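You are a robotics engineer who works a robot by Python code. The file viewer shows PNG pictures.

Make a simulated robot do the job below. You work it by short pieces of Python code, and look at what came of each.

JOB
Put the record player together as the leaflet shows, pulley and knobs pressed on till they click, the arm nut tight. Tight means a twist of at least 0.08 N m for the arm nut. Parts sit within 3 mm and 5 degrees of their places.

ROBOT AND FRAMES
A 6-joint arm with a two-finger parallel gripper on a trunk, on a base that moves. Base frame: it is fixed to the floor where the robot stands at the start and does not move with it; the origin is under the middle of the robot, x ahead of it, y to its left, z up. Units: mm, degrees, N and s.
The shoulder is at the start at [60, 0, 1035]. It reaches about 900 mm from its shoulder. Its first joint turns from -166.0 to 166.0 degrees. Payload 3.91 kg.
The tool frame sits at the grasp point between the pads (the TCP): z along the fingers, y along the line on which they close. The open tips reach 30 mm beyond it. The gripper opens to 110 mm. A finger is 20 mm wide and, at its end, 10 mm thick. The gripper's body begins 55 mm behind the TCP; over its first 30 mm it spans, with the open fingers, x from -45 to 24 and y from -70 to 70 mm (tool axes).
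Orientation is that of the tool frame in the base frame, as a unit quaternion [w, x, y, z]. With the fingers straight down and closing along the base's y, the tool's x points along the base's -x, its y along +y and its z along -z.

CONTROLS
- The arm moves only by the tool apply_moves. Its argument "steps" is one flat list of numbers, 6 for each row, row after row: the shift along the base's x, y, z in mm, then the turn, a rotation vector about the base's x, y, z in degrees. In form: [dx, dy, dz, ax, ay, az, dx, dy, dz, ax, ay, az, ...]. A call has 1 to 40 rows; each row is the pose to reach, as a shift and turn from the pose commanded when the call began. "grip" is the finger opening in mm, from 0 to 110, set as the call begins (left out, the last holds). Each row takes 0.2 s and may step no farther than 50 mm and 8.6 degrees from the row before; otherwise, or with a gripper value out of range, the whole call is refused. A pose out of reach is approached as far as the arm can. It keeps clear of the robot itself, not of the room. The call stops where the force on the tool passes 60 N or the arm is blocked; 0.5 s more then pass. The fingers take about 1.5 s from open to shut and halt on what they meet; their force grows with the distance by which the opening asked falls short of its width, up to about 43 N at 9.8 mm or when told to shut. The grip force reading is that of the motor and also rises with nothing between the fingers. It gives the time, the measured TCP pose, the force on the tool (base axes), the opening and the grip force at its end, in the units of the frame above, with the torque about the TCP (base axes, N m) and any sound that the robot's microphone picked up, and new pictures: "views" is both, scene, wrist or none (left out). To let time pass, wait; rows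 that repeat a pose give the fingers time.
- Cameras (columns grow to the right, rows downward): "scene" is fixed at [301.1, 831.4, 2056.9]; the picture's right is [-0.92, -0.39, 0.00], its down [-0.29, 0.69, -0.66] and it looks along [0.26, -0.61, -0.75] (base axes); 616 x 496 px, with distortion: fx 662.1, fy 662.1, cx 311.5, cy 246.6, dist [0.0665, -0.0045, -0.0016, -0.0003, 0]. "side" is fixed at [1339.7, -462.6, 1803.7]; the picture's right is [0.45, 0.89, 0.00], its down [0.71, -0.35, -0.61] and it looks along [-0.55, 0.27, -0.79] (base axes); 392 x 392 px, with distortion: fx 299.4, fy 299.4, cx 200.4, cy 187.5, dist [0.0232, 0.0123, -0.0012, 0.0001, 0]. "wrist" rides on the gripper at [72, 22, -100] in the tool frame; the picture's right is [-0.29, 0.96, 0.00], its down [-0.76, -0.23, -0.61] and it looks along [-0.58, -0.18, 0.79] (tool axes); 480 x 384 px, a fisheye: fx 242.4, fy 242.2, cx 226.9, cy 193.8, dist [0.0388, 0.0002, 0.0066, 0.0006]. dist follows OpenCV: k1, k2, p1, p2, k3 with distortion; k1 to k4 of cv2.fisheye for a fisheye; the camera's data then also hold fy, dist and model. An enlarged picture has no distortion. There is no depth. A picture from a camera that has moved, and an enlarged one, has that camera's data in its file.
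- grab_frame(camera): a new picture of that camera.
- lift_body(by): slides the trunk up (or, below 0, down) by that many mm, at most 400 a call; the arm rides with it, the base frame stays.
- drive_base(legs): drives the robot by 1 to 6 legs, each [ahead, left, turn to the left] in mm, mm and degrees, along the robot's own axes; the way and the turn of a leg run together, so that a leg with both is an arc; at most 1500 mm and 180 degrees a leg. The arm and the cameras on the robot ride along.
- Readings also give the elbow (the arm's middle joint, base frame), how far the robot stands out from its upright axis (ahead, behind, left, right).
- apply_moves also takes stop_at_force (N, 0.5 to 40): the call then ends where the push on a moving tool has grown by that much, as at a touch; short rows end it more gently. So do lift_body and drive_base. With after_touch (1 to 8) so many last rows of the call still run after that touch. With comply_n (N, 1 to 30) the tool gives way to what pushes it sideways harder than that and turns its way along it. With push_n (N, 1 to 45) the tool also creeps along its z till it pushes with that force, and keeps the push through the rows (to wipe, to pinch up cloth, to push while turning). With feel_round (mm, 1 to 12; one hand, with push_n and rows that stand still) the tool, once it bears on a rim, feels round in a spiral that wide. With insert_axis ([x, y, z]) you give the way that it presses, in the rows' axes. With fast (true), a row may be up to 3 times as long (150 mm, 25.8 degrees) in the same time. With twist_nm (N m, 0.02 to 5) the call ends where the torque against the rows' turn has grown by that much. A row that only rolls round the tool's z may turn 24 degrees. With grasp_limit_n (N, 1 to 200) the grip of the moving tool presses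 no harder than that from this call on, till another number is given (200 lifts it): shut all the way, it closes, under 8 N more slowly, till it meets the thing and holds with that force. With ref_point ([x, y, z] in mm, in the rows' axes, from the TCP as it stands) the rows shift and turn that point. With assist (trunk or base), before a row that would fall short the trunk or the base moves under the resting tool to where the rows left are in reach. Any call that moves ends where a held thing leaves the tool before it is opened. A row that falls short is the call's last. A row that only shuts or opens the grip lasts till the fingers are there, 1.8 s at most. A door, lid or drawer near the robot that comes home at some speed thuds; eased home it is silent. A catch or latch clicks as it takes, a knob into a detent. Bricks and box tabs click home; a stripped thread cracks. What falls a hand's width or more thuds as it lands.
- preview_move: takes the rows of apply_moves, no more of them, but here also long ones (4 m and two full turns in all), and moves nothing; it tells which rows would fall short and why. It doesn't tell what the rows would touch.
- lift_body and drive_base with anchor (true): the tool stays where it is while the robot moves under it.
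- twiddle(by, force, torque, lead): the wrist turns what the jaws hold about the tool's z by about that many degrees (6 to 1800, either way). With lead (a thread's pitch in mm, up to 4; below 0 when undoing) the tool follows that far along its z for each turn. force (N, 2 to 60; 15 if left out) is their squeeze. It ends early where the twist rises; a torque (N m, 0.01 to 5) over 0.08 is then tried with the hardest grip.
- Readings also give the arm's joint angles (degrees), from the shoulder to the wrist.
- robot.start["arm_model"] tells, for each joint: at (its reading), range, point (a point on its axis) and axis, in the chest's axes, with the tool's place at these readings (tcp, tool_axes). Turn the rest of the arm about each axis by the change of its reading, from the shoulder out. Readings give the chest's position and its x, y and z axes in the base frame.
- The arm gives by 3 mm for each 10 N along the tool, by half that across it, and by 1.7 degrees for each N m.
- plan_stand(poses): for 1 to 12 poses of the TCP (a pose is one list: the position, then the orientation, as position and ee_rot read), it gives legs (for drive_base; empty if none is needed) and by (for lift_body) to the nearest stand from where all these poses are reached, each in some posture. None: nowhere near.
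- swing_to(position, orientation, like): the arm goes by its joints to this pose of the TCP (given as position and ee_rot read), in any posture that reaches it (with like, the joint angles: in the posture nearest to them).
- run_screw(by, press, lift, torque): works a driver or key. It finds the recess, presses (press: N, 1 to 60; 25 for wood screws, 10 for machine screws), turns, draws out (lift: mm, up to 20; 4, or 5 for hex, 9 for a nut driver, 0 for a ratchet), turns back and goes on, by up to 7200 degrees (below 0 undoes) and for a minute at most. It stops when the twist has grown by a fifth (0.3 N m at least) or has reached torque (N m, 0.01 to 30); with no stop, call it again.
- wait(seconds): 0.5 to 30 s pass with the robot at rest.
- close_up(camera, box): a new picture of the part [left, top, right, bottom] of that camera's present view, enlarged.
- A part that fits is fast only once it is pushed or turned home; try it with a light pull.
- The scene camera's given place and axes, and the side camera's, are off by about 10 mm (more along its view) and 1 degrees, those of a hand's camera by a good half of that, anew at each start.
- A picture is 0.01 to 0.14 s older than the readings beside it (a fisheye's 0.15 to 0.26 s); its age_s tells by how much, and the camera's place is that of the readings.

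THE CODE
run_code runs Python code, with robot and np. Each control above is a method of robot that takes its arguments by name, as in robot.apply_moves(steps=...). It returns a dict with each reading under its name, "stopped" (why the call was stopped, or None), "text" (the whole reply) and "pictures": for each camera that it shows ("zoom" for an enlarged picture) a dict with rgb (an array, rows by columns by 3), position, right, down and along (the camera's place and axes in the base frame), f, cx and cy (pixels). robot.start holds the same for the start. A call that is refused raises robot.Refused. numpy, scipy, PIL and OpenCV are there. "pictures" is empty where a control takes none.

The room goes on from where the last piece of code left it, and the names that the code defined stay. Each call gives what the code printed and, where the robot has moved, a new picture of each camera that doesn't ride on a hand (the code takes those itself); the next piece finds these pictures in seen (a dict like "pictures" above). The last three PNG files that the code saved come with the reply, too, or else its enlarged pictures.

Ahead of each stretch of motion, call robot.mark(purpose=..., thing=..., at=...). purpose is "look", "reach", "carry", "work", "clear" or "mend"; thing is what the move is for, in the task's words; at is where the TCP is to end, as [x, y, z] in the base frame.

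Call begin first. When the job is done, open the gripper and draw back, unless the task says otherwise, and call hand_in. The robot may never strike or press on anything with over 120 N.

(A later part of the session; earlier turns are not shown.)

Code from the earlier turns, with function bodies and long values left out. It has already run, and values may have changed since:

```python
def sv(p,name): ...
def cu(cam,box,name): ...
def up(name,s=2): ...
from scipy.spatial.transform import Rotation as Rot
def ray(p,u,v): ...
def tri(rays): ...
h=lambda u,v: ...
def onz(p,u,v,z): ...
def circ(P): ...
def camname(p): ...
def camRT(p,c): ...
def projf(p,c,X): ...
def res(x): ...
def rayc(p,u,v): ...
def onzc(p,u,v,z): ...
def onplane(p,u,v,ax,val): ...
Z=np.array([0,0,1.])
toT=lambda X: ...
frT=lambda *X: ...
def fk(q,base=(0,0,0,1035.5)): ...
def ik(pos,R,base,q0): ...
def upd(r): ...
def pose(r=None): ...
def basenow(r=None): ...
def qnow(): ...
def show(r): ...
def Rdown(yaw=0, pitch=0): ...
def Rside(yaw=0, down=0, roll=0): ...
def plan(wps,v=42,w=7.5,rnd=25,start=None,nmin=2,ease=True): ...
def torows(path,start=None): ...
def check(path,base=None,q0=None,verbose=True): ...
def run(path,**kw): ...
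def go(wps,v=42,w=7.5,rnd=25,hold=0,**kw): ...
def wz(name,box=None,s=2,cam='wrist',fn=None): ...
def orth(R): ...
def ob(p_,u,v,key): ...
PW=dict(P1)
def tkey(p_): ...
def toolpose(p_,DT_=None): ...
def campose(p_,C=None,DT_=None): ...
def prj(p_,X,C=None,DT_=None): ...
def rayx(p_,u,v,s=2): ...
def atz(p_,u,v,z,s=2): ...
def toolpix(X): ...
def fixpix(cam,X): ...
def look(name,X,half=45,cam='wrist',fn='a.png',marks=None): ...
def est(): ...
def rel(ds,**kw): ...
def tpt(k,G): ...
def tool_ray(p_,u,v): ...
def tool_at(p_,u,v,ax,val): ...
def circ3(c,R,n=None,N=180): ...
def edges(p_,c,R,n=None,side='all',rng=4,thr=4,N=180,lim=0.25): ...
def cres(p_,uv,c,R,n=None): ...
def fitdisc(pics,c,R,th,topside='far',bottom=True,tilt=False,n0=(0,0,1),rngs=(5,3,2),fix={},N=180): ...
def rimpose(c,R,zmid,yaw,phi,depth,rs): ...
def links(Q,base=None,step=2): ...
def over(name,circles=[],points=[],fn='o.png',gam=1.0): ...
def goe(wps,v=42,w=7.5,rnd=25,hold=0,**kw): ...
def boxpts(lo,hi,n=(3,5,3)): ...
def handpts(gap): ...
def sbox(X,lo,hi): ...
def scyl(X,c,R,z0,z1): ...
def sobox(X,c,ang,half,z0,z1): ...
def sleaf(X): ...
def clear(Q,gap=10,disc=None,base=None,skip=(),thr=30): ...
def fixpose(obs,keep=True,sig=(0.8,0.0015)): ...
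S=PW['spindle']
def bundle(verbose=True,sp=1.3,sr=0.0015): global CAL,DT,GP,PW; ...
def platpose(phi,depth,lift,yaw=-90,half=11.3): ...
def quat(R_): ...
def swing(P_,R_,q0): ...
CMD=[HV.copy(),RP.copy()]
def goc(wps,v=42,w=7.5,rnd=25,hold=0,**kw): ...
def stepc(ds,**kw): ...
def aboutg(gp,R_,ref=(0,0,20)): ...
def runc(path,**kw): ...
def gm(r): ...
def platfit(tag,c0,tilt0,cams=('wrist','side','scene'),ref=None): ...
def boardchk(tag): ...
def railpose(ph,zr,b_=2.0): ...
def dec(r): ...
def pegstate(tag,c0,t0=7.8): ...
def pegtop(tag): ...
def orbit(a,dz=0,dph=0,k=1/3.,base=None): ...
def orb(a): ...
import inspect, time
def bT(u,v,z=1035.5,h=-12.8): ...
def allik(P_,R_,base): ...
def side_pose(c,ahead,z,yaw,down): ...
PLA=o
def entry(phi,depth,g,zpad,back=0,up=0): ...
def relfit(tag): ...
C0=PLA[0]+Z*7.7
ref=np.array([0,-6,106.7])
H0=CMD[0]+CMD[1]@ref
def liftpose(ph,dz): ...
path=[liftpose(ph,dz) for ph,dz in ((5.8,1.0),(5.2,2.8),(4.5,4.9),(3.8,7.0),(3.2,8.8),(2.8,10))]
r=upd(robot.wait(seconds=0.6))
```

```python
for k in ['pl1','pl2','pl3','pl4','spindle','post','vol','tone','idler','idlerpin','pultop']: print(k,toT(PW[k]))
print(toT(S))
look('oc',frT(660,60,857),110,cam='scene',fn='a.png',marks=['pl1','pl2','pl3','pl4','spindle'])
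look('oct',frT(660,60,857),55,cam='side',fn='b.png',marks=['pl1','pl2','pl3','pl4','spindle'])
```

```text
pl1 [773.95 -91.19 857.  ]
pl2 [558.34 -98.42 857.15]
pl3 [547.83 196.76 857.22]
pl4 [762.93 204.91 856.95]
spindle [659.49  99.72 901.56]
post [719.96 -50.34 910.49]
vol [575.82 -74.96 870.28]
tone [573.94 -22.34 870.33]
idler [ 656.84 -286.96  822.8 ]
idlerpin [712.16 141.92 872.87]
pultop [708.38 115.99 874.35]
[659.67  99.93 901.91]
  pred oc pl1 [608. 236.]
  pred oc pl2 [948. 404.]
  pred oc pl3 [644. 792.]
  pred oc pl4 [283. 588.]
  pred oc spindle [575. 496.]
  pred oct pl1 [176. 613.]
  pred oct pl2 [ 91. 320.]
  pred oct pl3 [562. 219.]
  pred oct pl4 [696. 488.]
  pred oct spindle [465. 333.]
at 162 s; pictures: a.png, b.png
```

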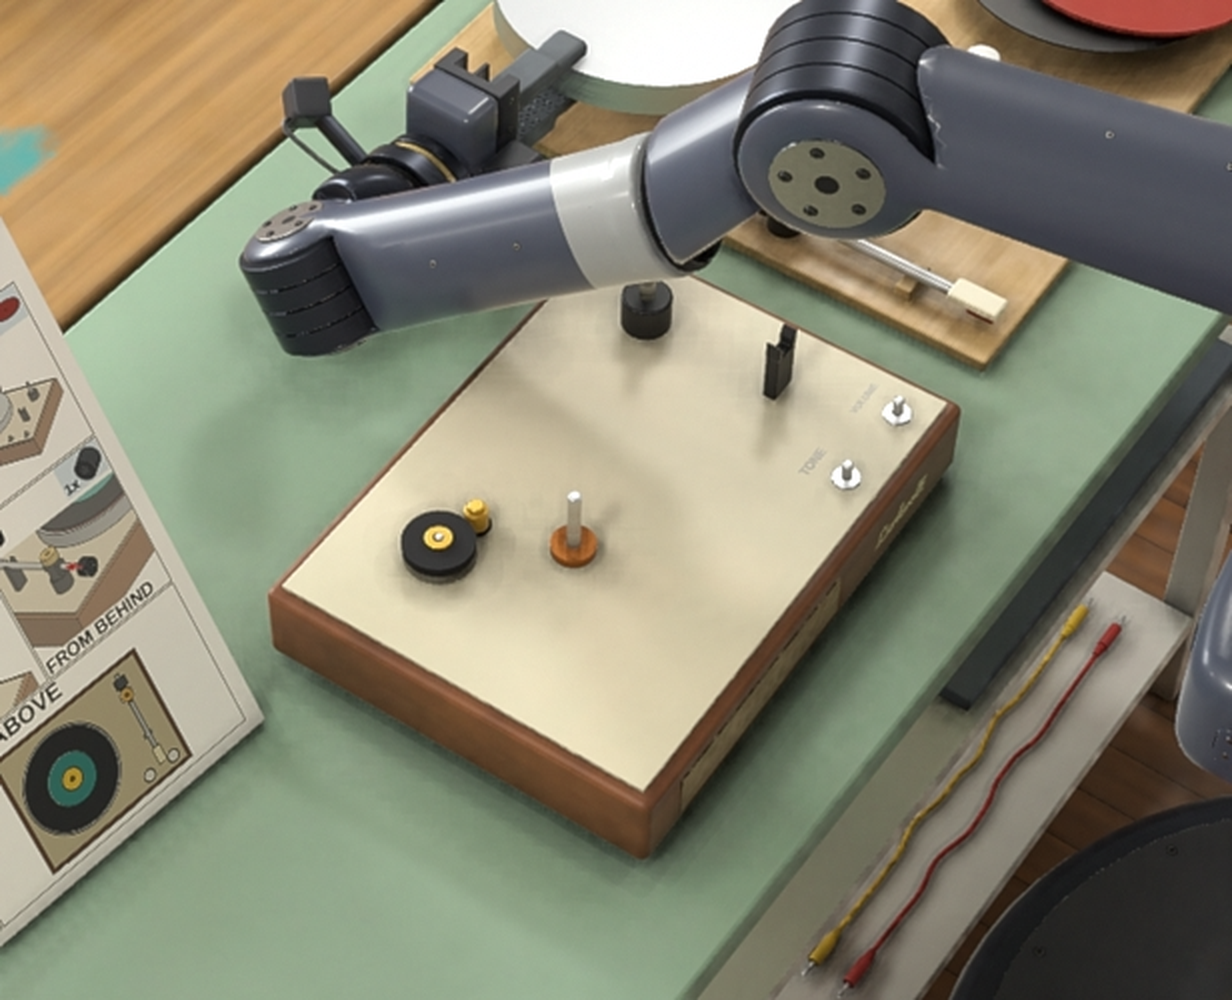

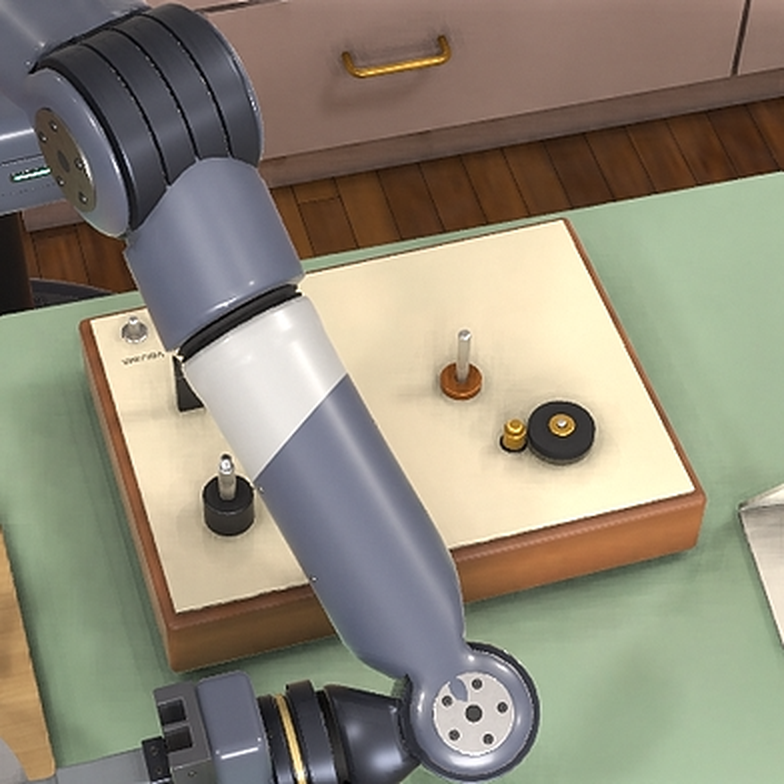

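```python
def cpose(u,v,z,yaw,ph=-1.45,ahead=105.8):
    R_=Rside(yaw,ph);d=frT(np.cos(np.radians(yaw)),np.sin(np.radians(yaw)),0)
    return (frT(u,v,z)-d*ahead,R_)
up1=[liftpose(ph,dz) for ph,dz in ((2.3,12),(1.4,16),(0.4,21),(-0.6,27),(-1.3,34),(-1.45,42))]
r=runc(up1,stop_at_force=5)
assert r['stopped'] is None
c0=toT(CMD[0])+[0,-105.8,0];print(c0)
wps=[cpose(c0[0],c0[1]+4,915,-90)]
for t in np.linspace(0,1,7)[1:]:
    wps.append(cpose(c0[0]+(659.7-c0[0])*t,c0[1]+(99.9-c0[1])*t,np.interp(t,[0,.2,.8,1],[925,950,945,923]),-90+90*t))
wps.append(cpose(659.7,99.9,920,0))
path=plan(wps,v=26,w=4.5,rnd=15,start=tuple(CMD))
Q,e=check(path);clear(Q,gap=22,disc=(106,92,22),skip=('platter',),thr=40)
CARRY=wps
```

```text
t 163.3 stop None | T [ 875.64 -167.95  880.9 ] zT [-0.   -1.    0.02] F [-0.14  0.17 -3.8 ] M [0.4  0.01 0.02] gap 21.8 gf 42.9 q [-21.4, 89.2, 0.0, 30.4, 99.7, -108.9, 31.3]
    ["joints allow a turn about the tool's z of: [140.0, -200.0]"]
   cmd [ 873.43 -166.29  881.15] read-cmd [ 2.21 -1.65 -0.25]
[ 873.43 -272.09  881.15]
rows 24 ik err 0.0 qmin [ -77.   55.   31.   76. -110.   30.] qmax [-22.  88. 115. 100. -90.  84.] end [-77.  58. 115.  76. -90.  84.] maxstep 9.0
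clearances {('rail', 'table'): (31.0, 0), ('body', 'table'): (30.3, 0), ('wrist', 'table'): (36.6, 0), ('fore', 'table'): (30.9, 0), ('fore', 'plinth'): (24.7, 4), ('fore', 'post'): (19.6, 0), ('rail', 'plinth'): (25.3, 19), ('body', 'plinth'): (24.0, 4), ('wrist', 'plinth'): (30.4, 4), ('box', 'post'): (17.5, 6), ('wrist', 'post'): (31.1, 5), ('rail', 'post'): (1.1, 7), ('body', 'post'): (16.3, 6), ('wrist', 'pulley'): (20.5, 6), ('wrist', 'pin'): (27.5, 6), ('wrist', 'idler'): (23.4, 6), ('fore', 'pulley'): (15.2, 6), ('fore', 'pin'): (25.6, 6), ('fore', 'idler'): (19.7, 6), ('fing', 'post'): (10.1, 9), ('wrist', 'spindle'): (-3.9, 8), ('fore', 'spindle'): (-7.3, 8), ('held', 'post'): (19.3, 20), ('body', 'spindle'): (22.9, 11), ('rail', 'spindle'): (34.3, 12), ('held', 'rest'): (34.3, 19), ('held', 'spindle'): (18.4, 21), ('fing', 'plinth'): (36.0, 23), ('held', 'pulley'): (38.5, 23), ('held', 'idler'): (39.7, 23)}
at 163 s; pictures: scene, side
```

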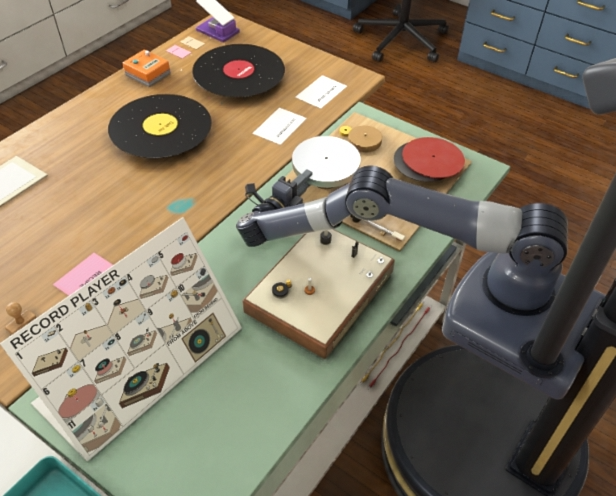

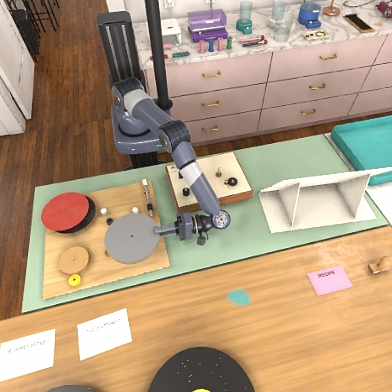

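```python
wps=[cpose(c0[0],c0[1]+4,935,-90)]
for t in np.linspace(0,1,9)[1:]:
    wps.append(cpose(c0[0]+(659.7-c0[0])*t,c0[1]+(99.9-c0[1])*t,np.interp(t,[0,.125,.25,.55,.85,1],[940,980,1000,1000,950,925]),-90+90*t))
wps.append(cpose(659.7,99.9,920.5,0))
path=plan(wps,v=27,w=4.5,rnd=15,start=tuple(CMD))
Q,e=check(path);clear(Q,gap=22,disc=(106,92,22),skip=('platter',),thr=35)
pv=robot.preview_move(steps=torows(path,tuple(CMD)));print(pv['text'])
```

```text
rows 25 ik err 0.0 qmin [ -77.   50.   31.   76. -110.   30.] qmax [-22.  88. 115. 100. -90.  84.] end [-77.  58. 115.  76. -90.  84.] maxstep 9.0
clearances {('rail', 'table'): (31.4, 0), ('body', 'table'): (30.7, 0), ('fore', 'table'): (31.2, 0), ('fore', 'plinth'): (27.5, 0), ('fore', 'post'): (19.8, 0), ('rail', 'post'): (30.1, 7), ('body', 'post'): (32.1, 7), ('held', 'post'): (25.9, 21), ('rail', 'plinth'): (33.5, 21), ('held', 'spindle'): (23.1, 22)}
every row is in reach
at 163 s; pictures: scene, side
```

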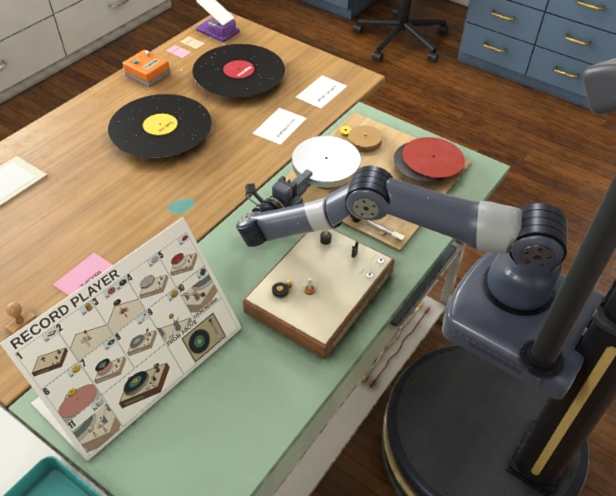

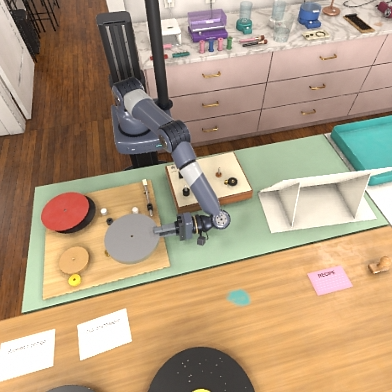

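```python
robot.mark(purpose='carry',thing='platter',at=[float(a) for a in cpose(659.7,99.9,885,0)[0]])
r=runc(path)
def platnow(tag,c0,wr=True):
    time.sleep(.6)
    look(tag+'t',c0,40,cam='side',fn='b.png');look(tag+'s',c0,75,cam='scene',fn='c.png')
    o=fitdisc([tag+'t',tag+'s'],c0,91.87,22,topside='all',tilt=True,fix={3:.01,4:.05},N=360,rngs=(16,10,6,3,2))
    P_,R_=pose();print('in tool',R_.T@(o[0]-P_),'droop',np.degrees(np.arcsin((R_.T@o[3])[[0,2]])),'tilt uv',np.degrees(toT(o[3])[:2]),'bottom c',toT(o[0]-o[3]*22),'vs spindle',toT(o[0]-o[3]*22-S))
    over(tag+'t',[(o[0],o[1],o[3]),(o[0]-o[3]*22,o[1],o[3])],[o[0]],fn='b.png');over(tag+'s',[(o[0],o[1],o[3]),(o[0]-o[3]*22,o[1],o[3])],[o[0]],fn='c.png')
    if wr: wz(tag+'f',fn='a.png')
    return o
o=platnow('od',frT(659.7,99.9,930))
```

```text
t 169.4 stop None | T [553.94  99.44 920.4 ] zT [ 1.   -0.    0.02] F [ 0.11  0.43 -3.7 ] M [ 0.02  0.43 -0.03] gap 21.8 gf 43.6 q [-76.1, 57.8, 0.0, 115.5, 75.8, -89.6, 83.7]
    ["joints allow a turn about the tool's z of: [80.0, -250.0]"]
   cmd [553.9  99.9 920.5] read-cmd [ 0.04 -0.46 -0.1 ]
disc c [660.75  99.08 932.09] R 91.88 th 21.90 n [-0.001, -0.002, 1.0] npts [344, 345, 138, 120] med 0.12
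in tool [ -0.2    9.56 107.02] droop [0.04 1.1 ] tilt uv [-0.04 -0.09] bottom c [660.76  99.11 910.09] vs spindle [ 1.09 -0.82  8.18]
at 169 s; pictures: scene, side, b.png, c.png, a.png
```

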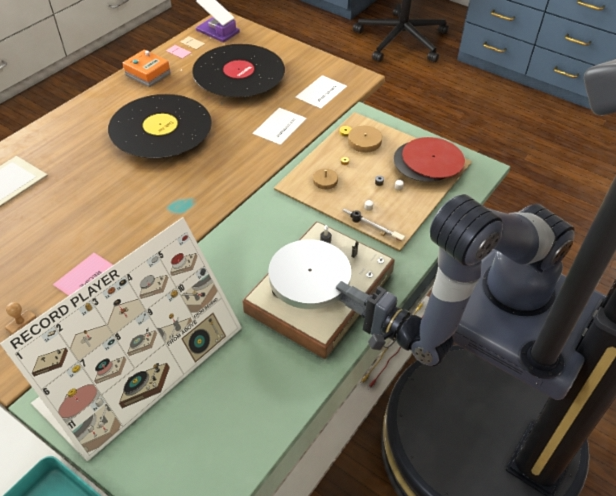

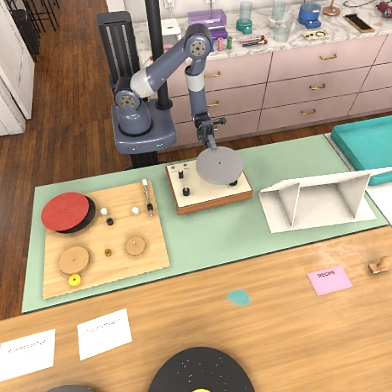

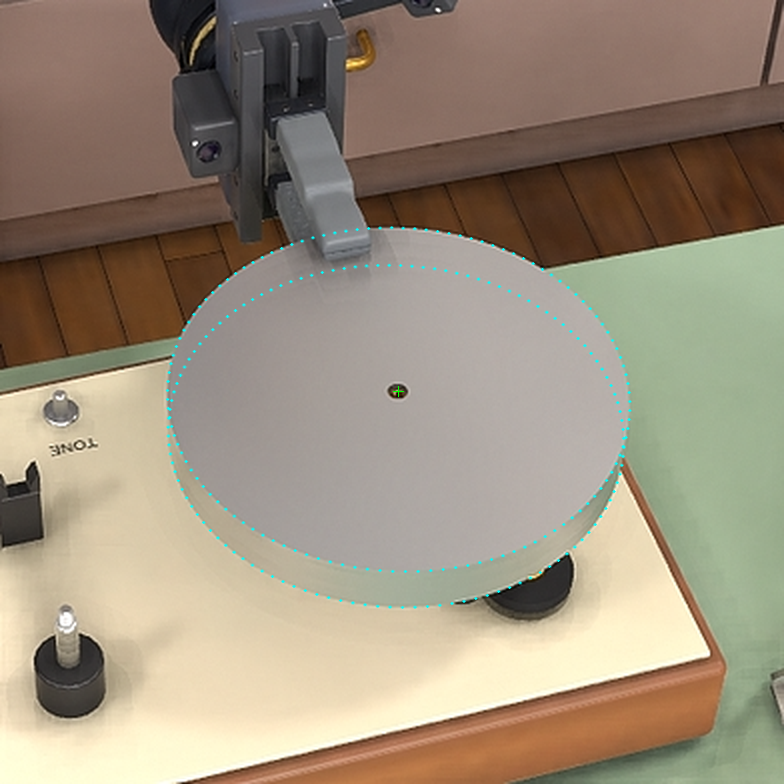

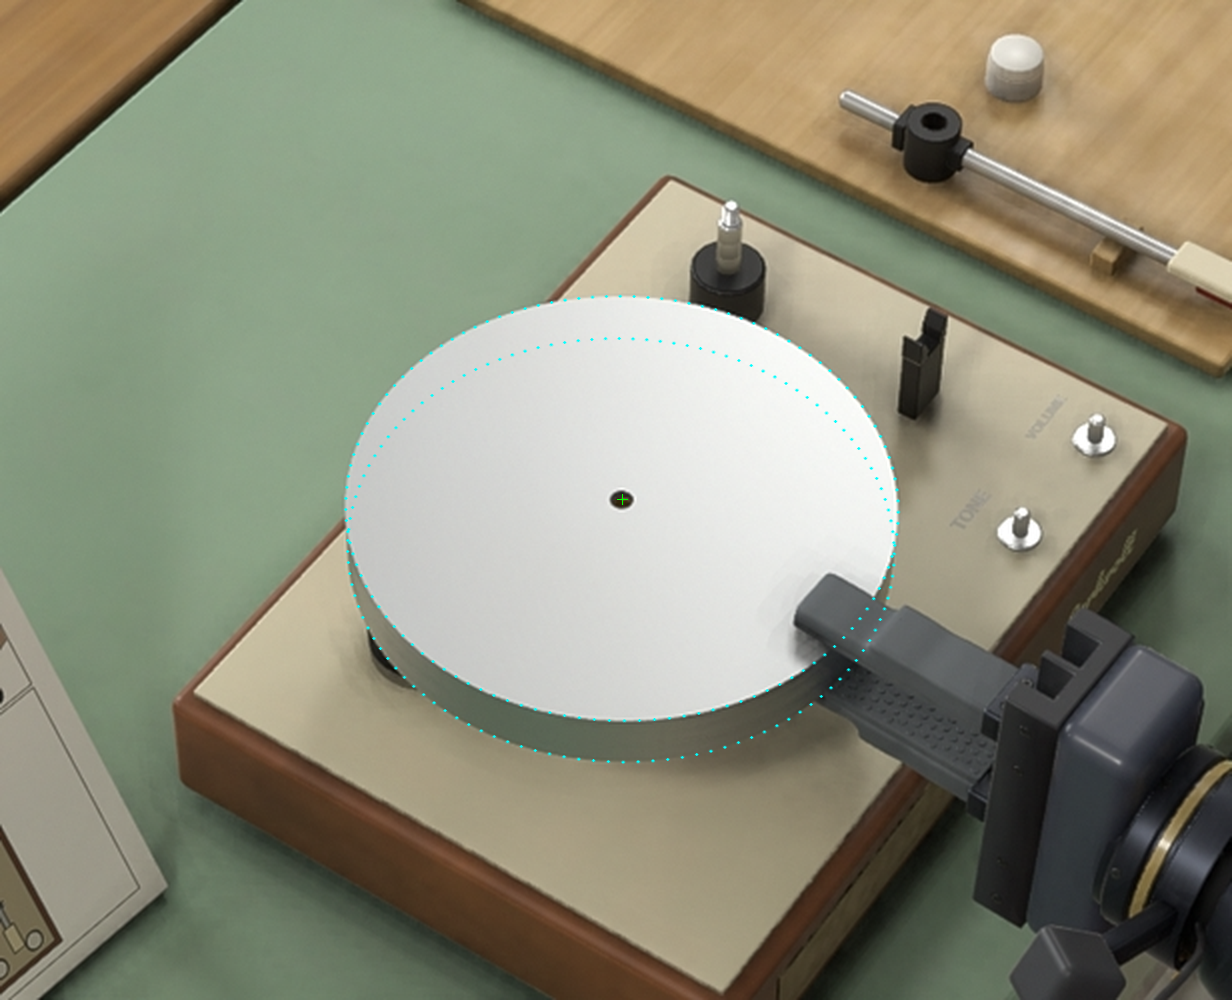

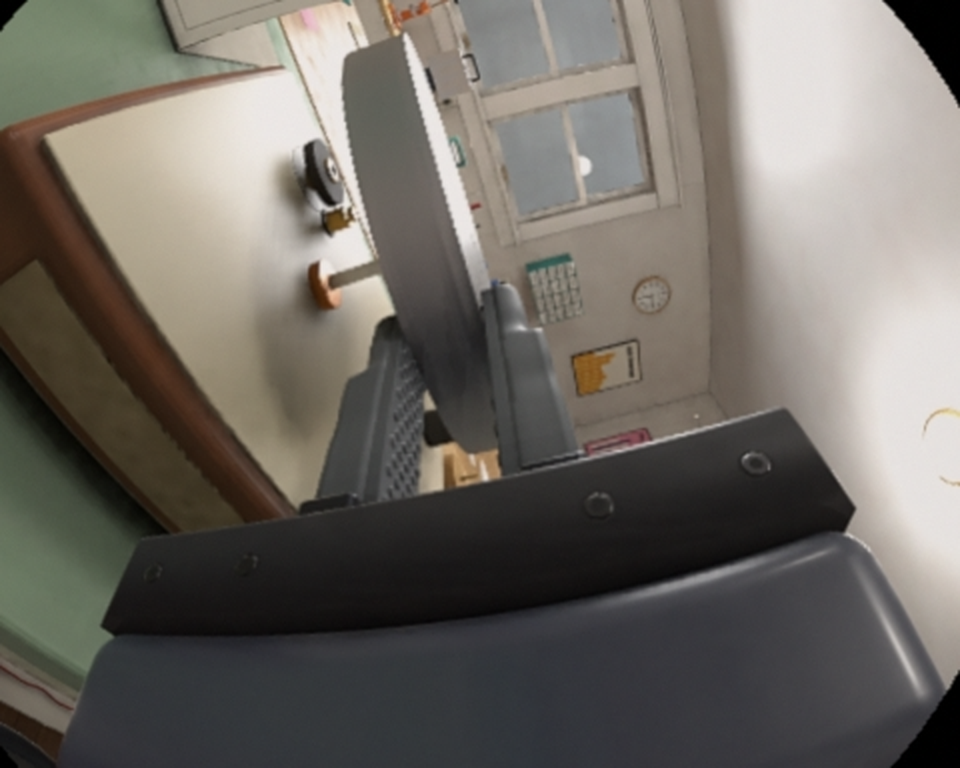

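```python
r=stepc([(-0.6,0.4,-2),(-1.1,0.7,-4.2),(-1.1,0.7,-5.2)])
o=platnow('oe',o[0]+frT(-1.1,.8,-5.2),wr=False)
look('oew',S-Z*20,50,fn='a.png',marks=['spindle'])
```

```text
t 170.5 stop None | T [554.04 100.39 915.2 ] zT [ 1.   -0.    0.02] F [ 0.01 -0.51 -3.6 ] M [0.01 0.39 0.  ] gap 21.8 gf 43.0 q [-76.3, 58.9, 0.0, 115.1, 76.0, -89.8, 84.4]
    ["joints allow a turn about the tool's z of: [80.0, -250.0]"]
   cmd [552.8 100.6 915.3] read-cmd [ 1.24 -0.21 -0.1 ]
disc c [660.03  99.58 926.44] R 91.87 th 21.92 n [-0.001, -0.002, 1.0] npts [346, 343, 138, 119] med 0.13
in tool [ -0.65   9.13 106.2 ] droop [0.02 1.1 ] tilt uv [-0.04 -0.1 ] bottom c [660.05  99.61 904.44] vs spindle [ 0.37 -0.32  2.53]
  pred oew spindle [699. 471.]
at 170 s; pictures: scene, side, b.png, c.png, a.png
```

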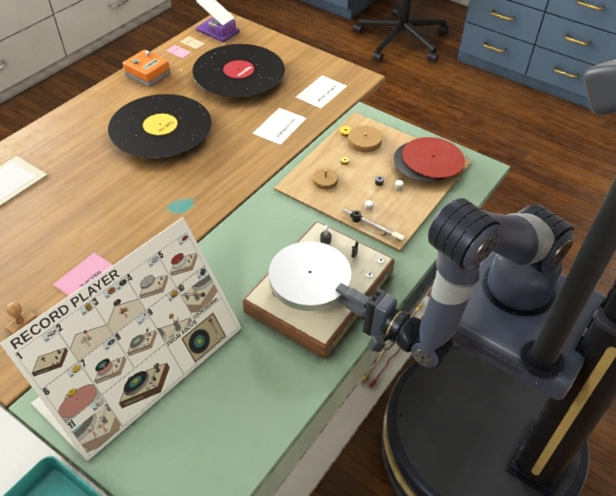

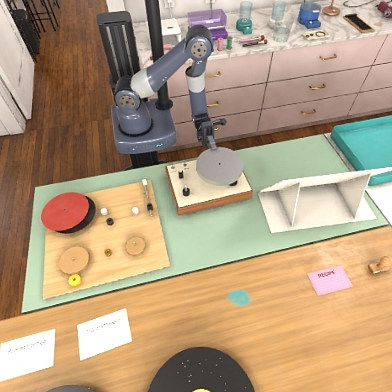

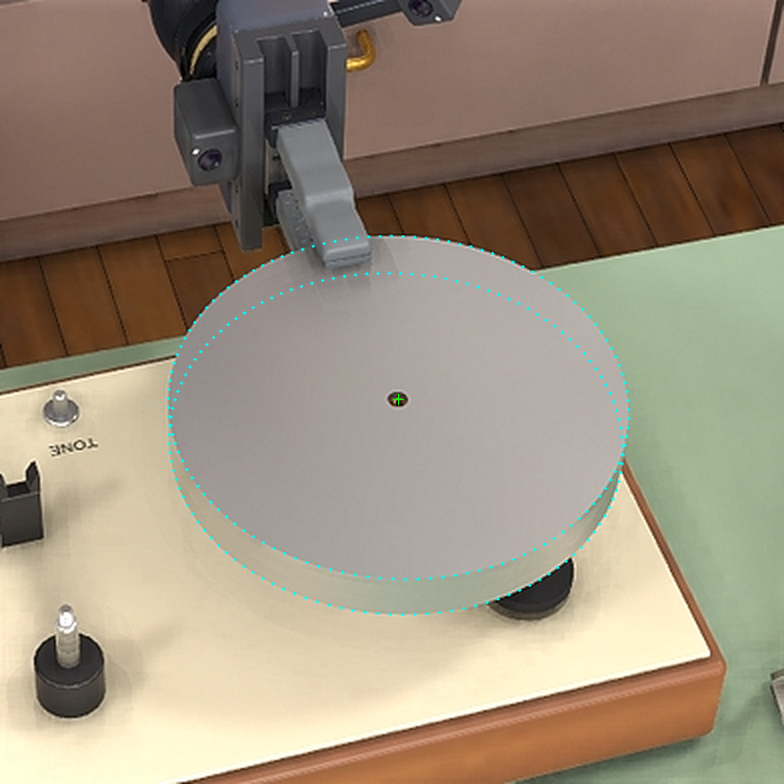

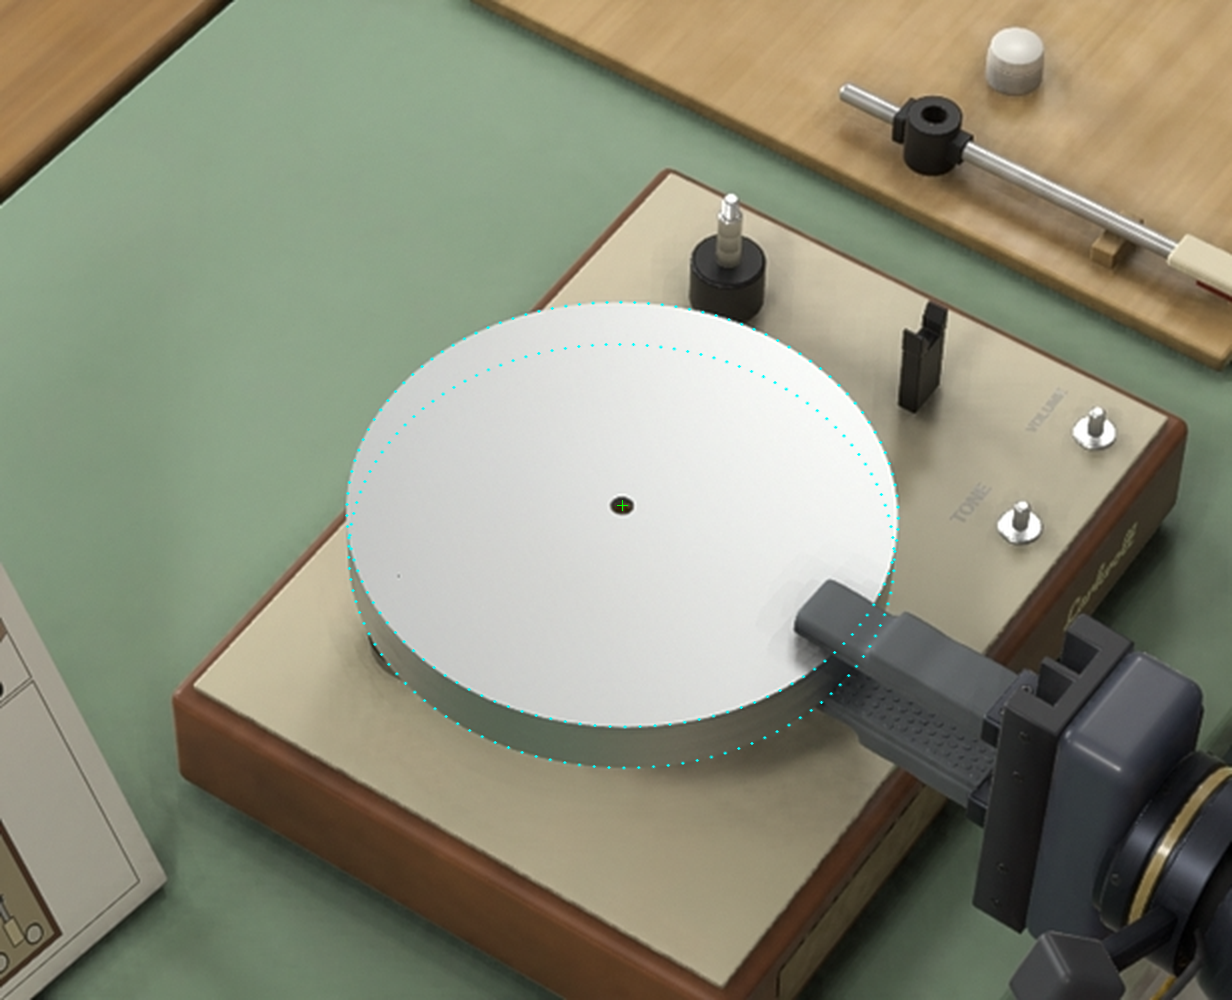

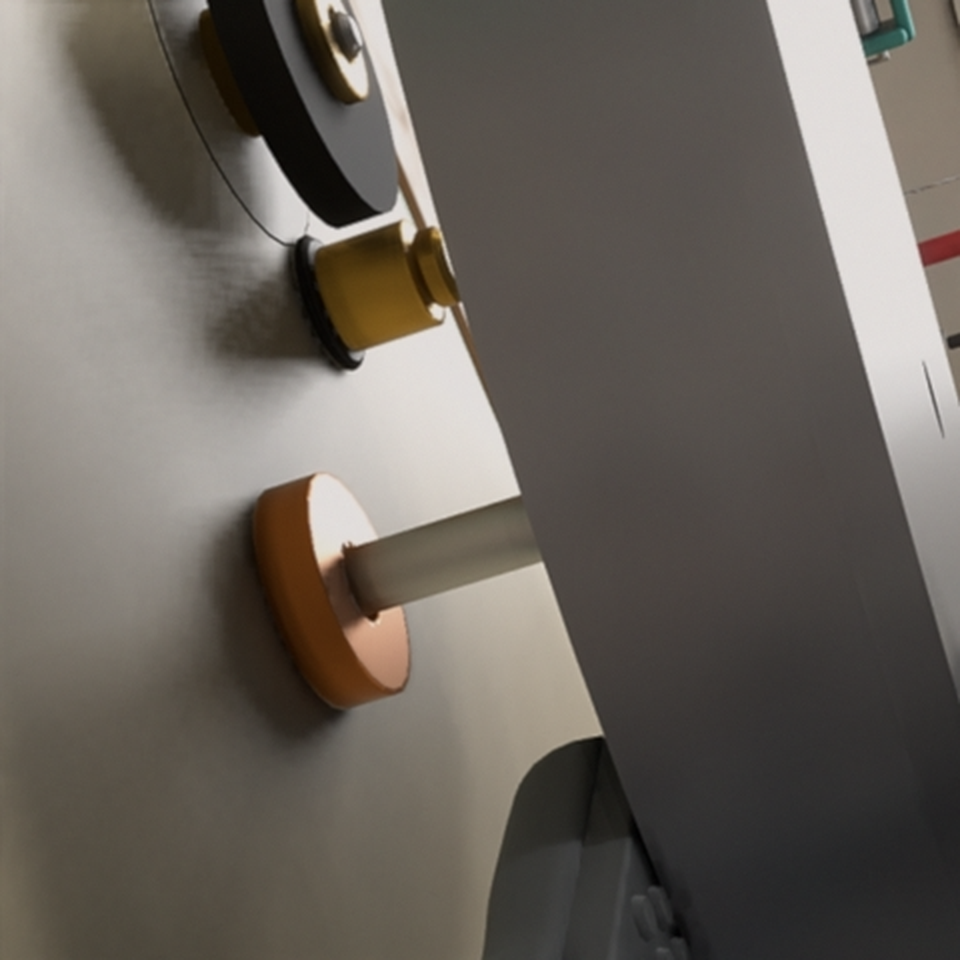

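```python
r=stepc([(-0.3,0.3,z_) for z_ in (-1.2,-3,-5,-7.5,-11,-15,-19,-23,-26.5,-29)],stop_at_force=3.5)
o=platnow('of',o[0]-Z*(915.3-CMD[0][2]),wr=False)
look('ofw',frT(560,100,865),70,fn='a.png')
```

```text
t 173.1 stop stopped in row 10: the force on the tool changed by as much as was asked; the commanded pose now lies on the row's line, as far along as the tool got | T [554.39  99.75 889.6 ] zT [ 1.   -0.    0.02] F [ 0.27  0.16 -4.7 ] M [-0.01  0.37 -0.04] gap 21.8 gf 43.7 q [-76.3, 63.6, 0.0, 113.1, 76.0, -90.4, 87.0]
    ["joints allow a turn about the tool's z of: [80.0, -250.0]", "stopped in row 10: the force on the tool changed by as much as was asked; the commanded pose now lies on the row's line, as far along as the tool got"]
   cmd [554.39  99.75 889.6 ] read-cmd [0. 0. 0.]
disc c [659.94  99.65 901.1 ] R 91.87 th 21.85 n [0.0, -0.002, 1.0] npts [344, 341, 128, 120] med 0.12
in tool [  0.07   9.4  105.76] droop [0.   1.16] tilt uv [ 0.02 -0.12] bottom c [659.93  99.7  879.1 ] vs spindle [  0.26  -0.23 -22.81]
at 173 s; pictures: scene, side, b.png, c.png, a.png
```

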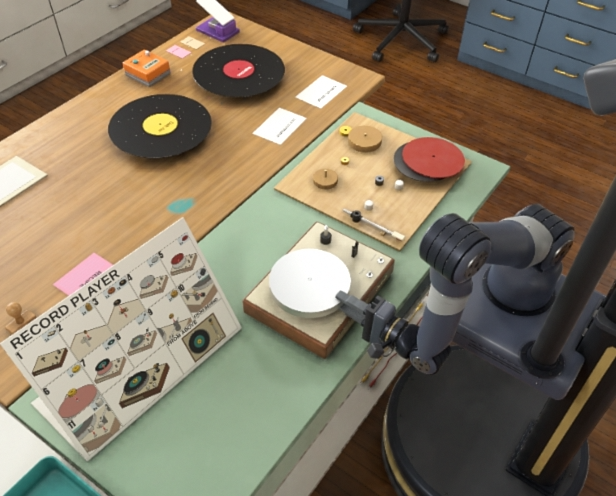

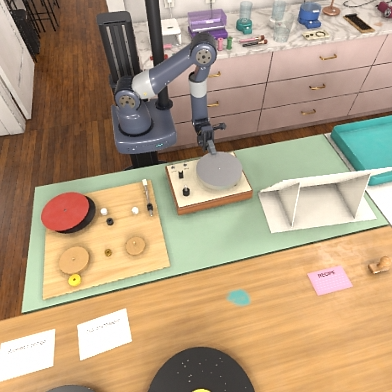

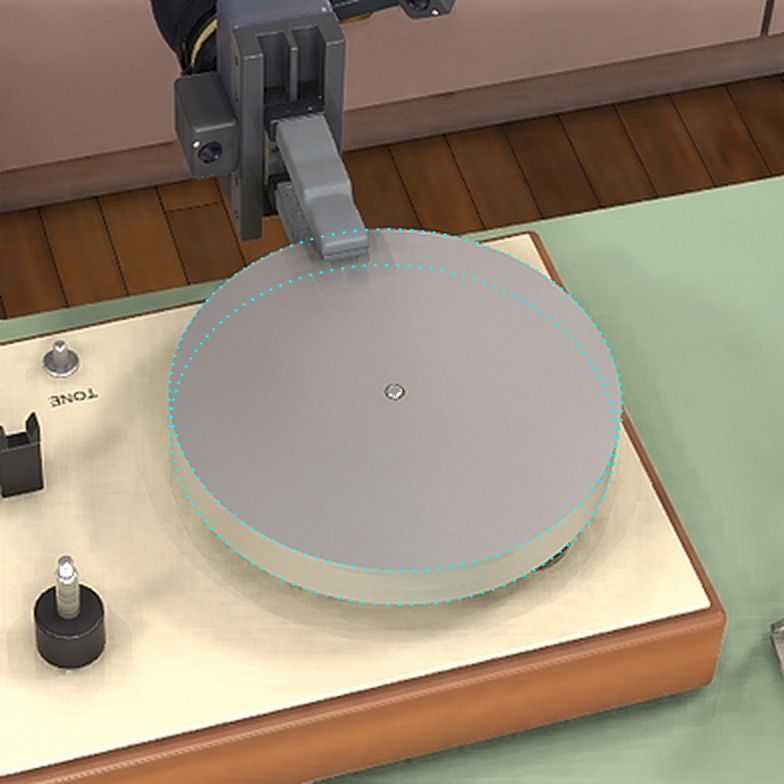

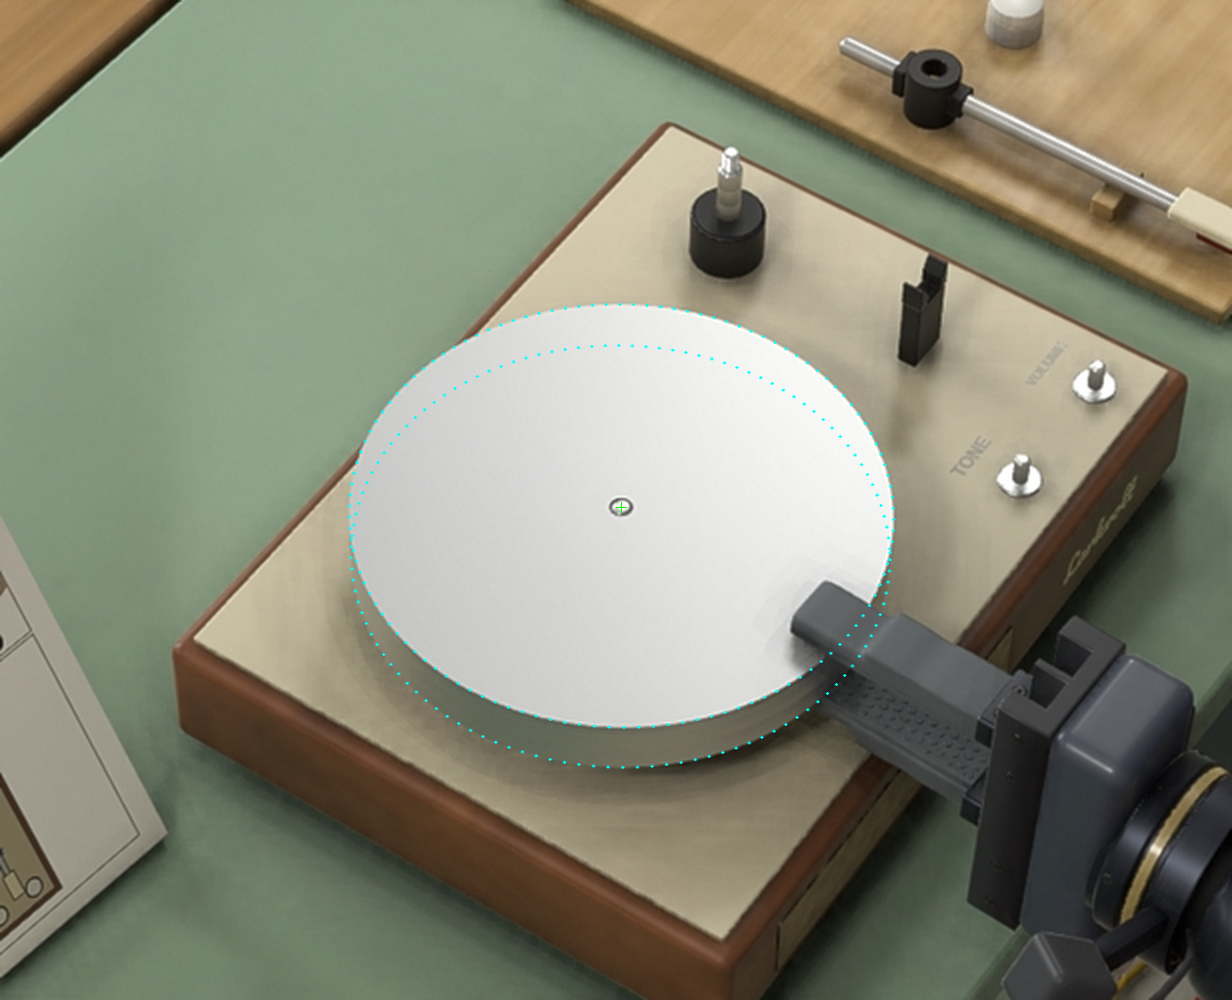

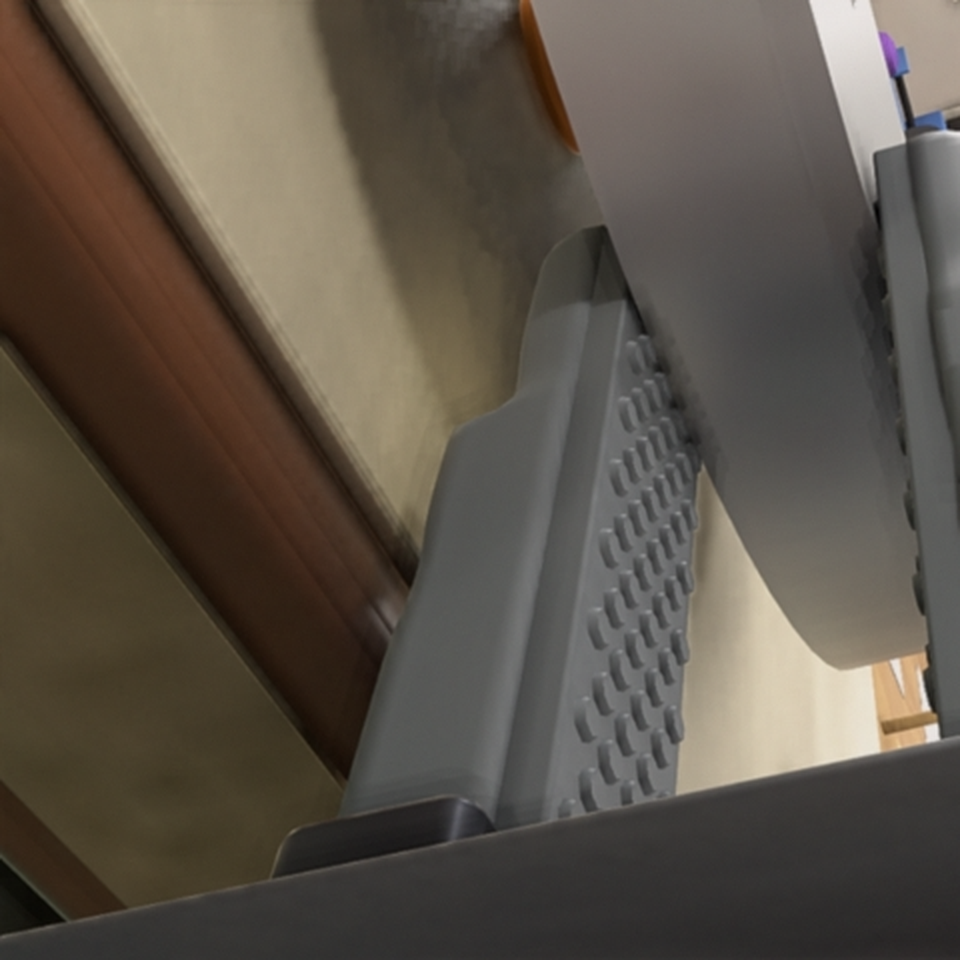

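```python
r=stepc([(-0.1,0.1,z_) for z_ in (-1,-2,-3,-4,-4.8)],stop_at_force=4)
r=upd(robot.wait(seconds=0.5));show(r)
o=platnow('og',o[0]-Z*(889.6-CMD[0][2]),wr=False)
look('ogw',frT(560,100,865),70,fn='a.png')
```

```text
t 174.3 stop None | T [553.24 101.24 885.6 ] zT [ 1.   -0.    0.02] F [ 0.36 -0.23 -3.9 ] M [-0.    0.43 -0.02] gap 21.8 gf 42.7 q [-76.3, 64.5, 0.0, 112.7, 76.0, -90.6, 87.5]
    ["joints allow a turn about the tool's z of: [80.0, -260.0]"]
   cmd [554.29  99.85 884.8 ] read-cmd [-1.04  1.39  0.8 ]
t 174.8 stop None | T [553.22 101.33 885.8 ] zT [ 1.   -0.    0.02] F [ 0.01  0.41 -3.4 ] M [-0.05  0.42  0.02] gap 21.8 gf 43.1 q [-76.3, 64.5, 0.0, 112.7, 76.1, -90.6, 87.5]
    ['mean force: [-0.24, -0.33, -3.77]']
disc c [659.81  99.8  896.21] R 91.87 th 21.79 n [0.001, -0.002, 1.0] npts [340, 341, 134, 110] med 0.11
in tool [ -1.37   8.29 106.78] droop [0.   1.19] tilt uv [ 0.05 -0.12] bottom c [659.79  99.85 874.21] vs spindle [  0.12  -0.09 -27.71]
at 175 s; pictures: scene, side, b.png, c.png, a.png
```

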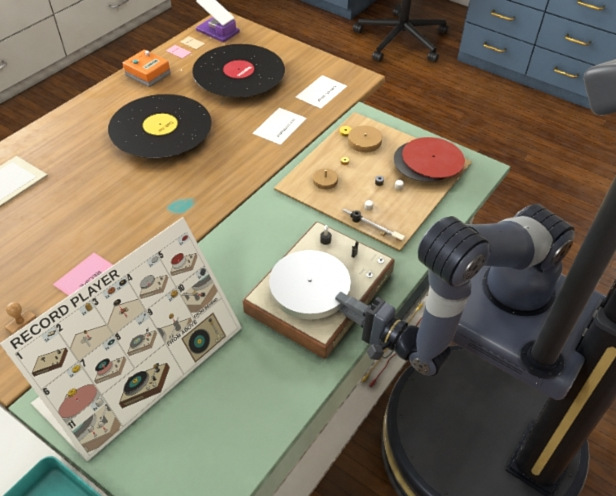

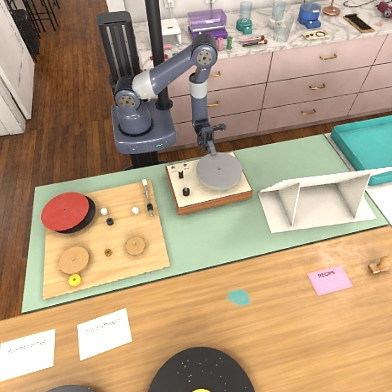

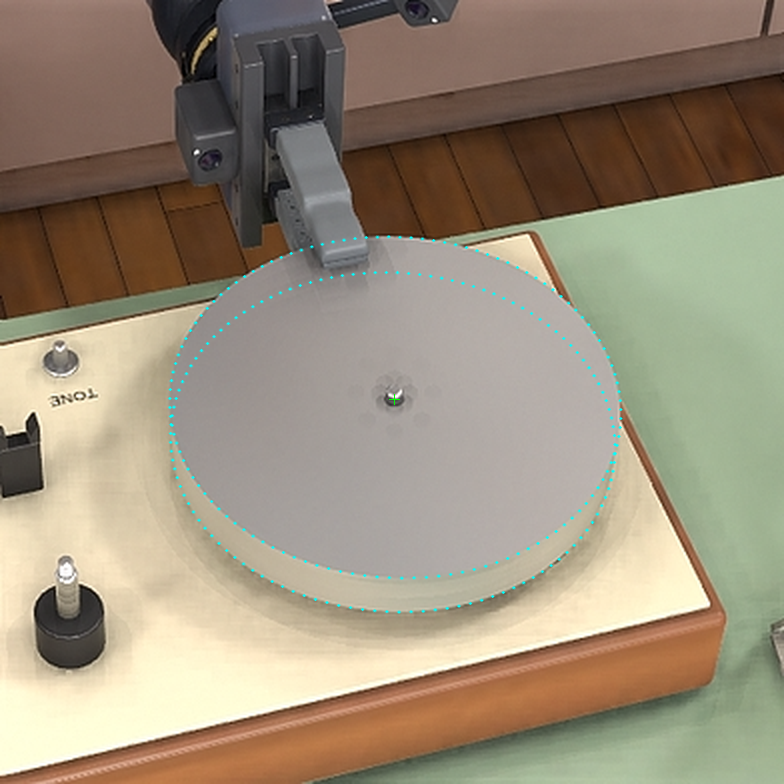

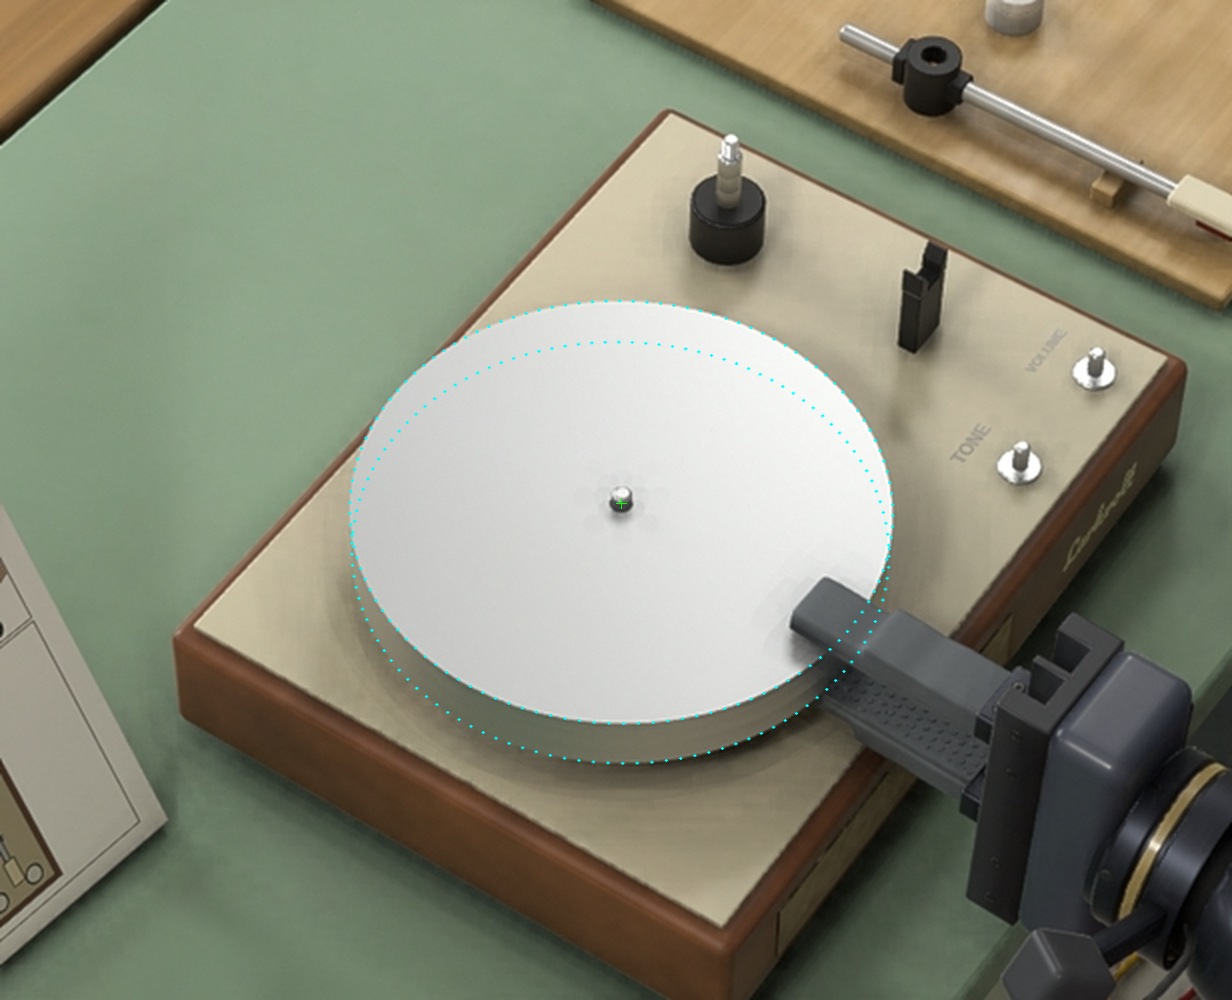

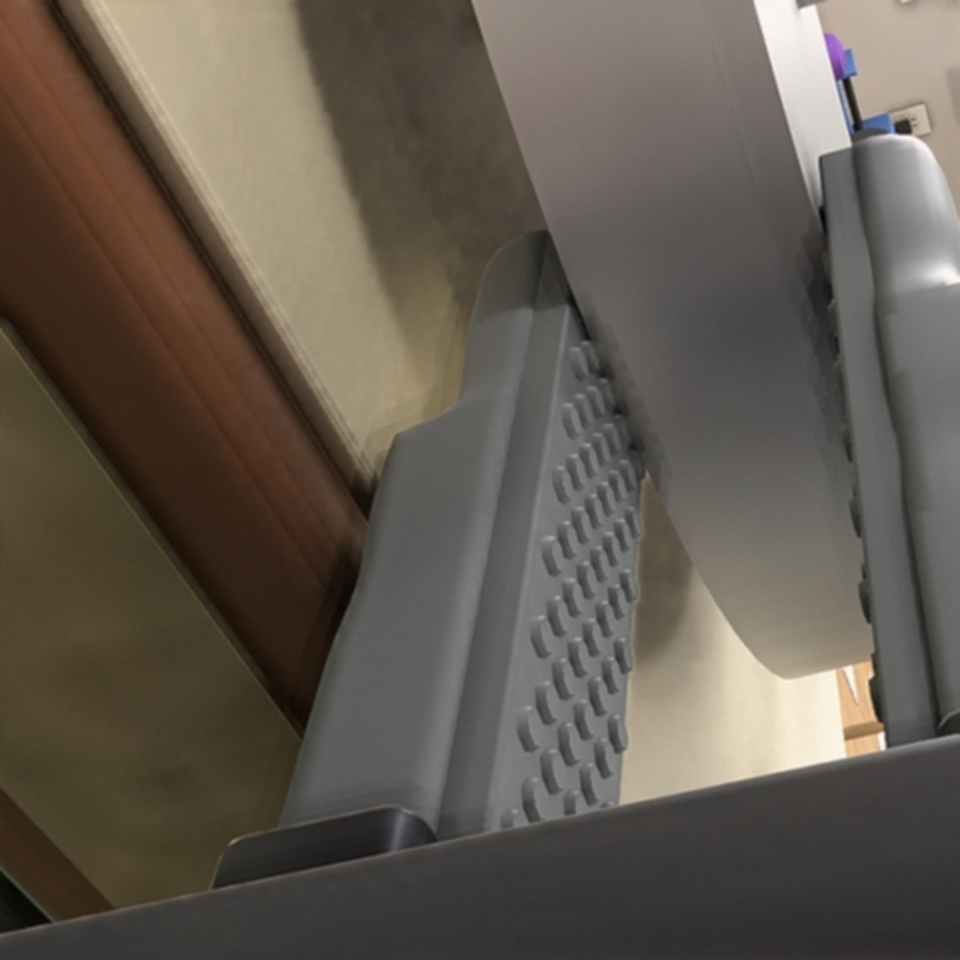

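```python
robot.mark(purpose='clear',thing='platter',at=[float(a) for a in CMD[0]+frT(-35,0,0)])
r=stepc([(0,0,1.2),(0,0,1.5),(-2,0,1.5),(-6,0,1.3),(-10,0,0.5),(-12,0,-1.8),(-15,0,-2.2),(-19,0,-2),(-26,0,0),(-35,0,4)],grip=27)
o=platnow('oh',frT(659.7,99.9,885),wr=False)
look('ohw',frT(600,100,865),70,fn='a.png')
```

```text
t 177.7 stop None | T [519.59 100.64 887.3 ] zT [ 1.   -0.    0.02] F [-0.1  -0.02  0.2 ] M [-0.03  0.04  0.01] gap 26.6 gf 0.1 q [-82.7, 64.1, 0.0, 114.1, 82.5, -91.0, 88.3]
    ["joints allow a turn about the tool's z of: [80.0, -260.0]"]
   cmd [519.29  99.85 888.8 ] read-cmd [ 0.31  0.79 -1.5 ]
disc c [659.72  99.72 882.59] R 91.87 th 21.41 n [0.001, 0.001, 1.0] npts [321, 360, 80, 118] med 0.09
in tool [ -0.88  -7.68 140.  ] droop [0.01 1.27] tilt uv [0.06 0.06] bottom c [659.7   99.7  860.59] vs spindle [  0.03  -0.23 -41.32]
at 178 s; pictures: scene, side, b.png, c.png, a.png
```

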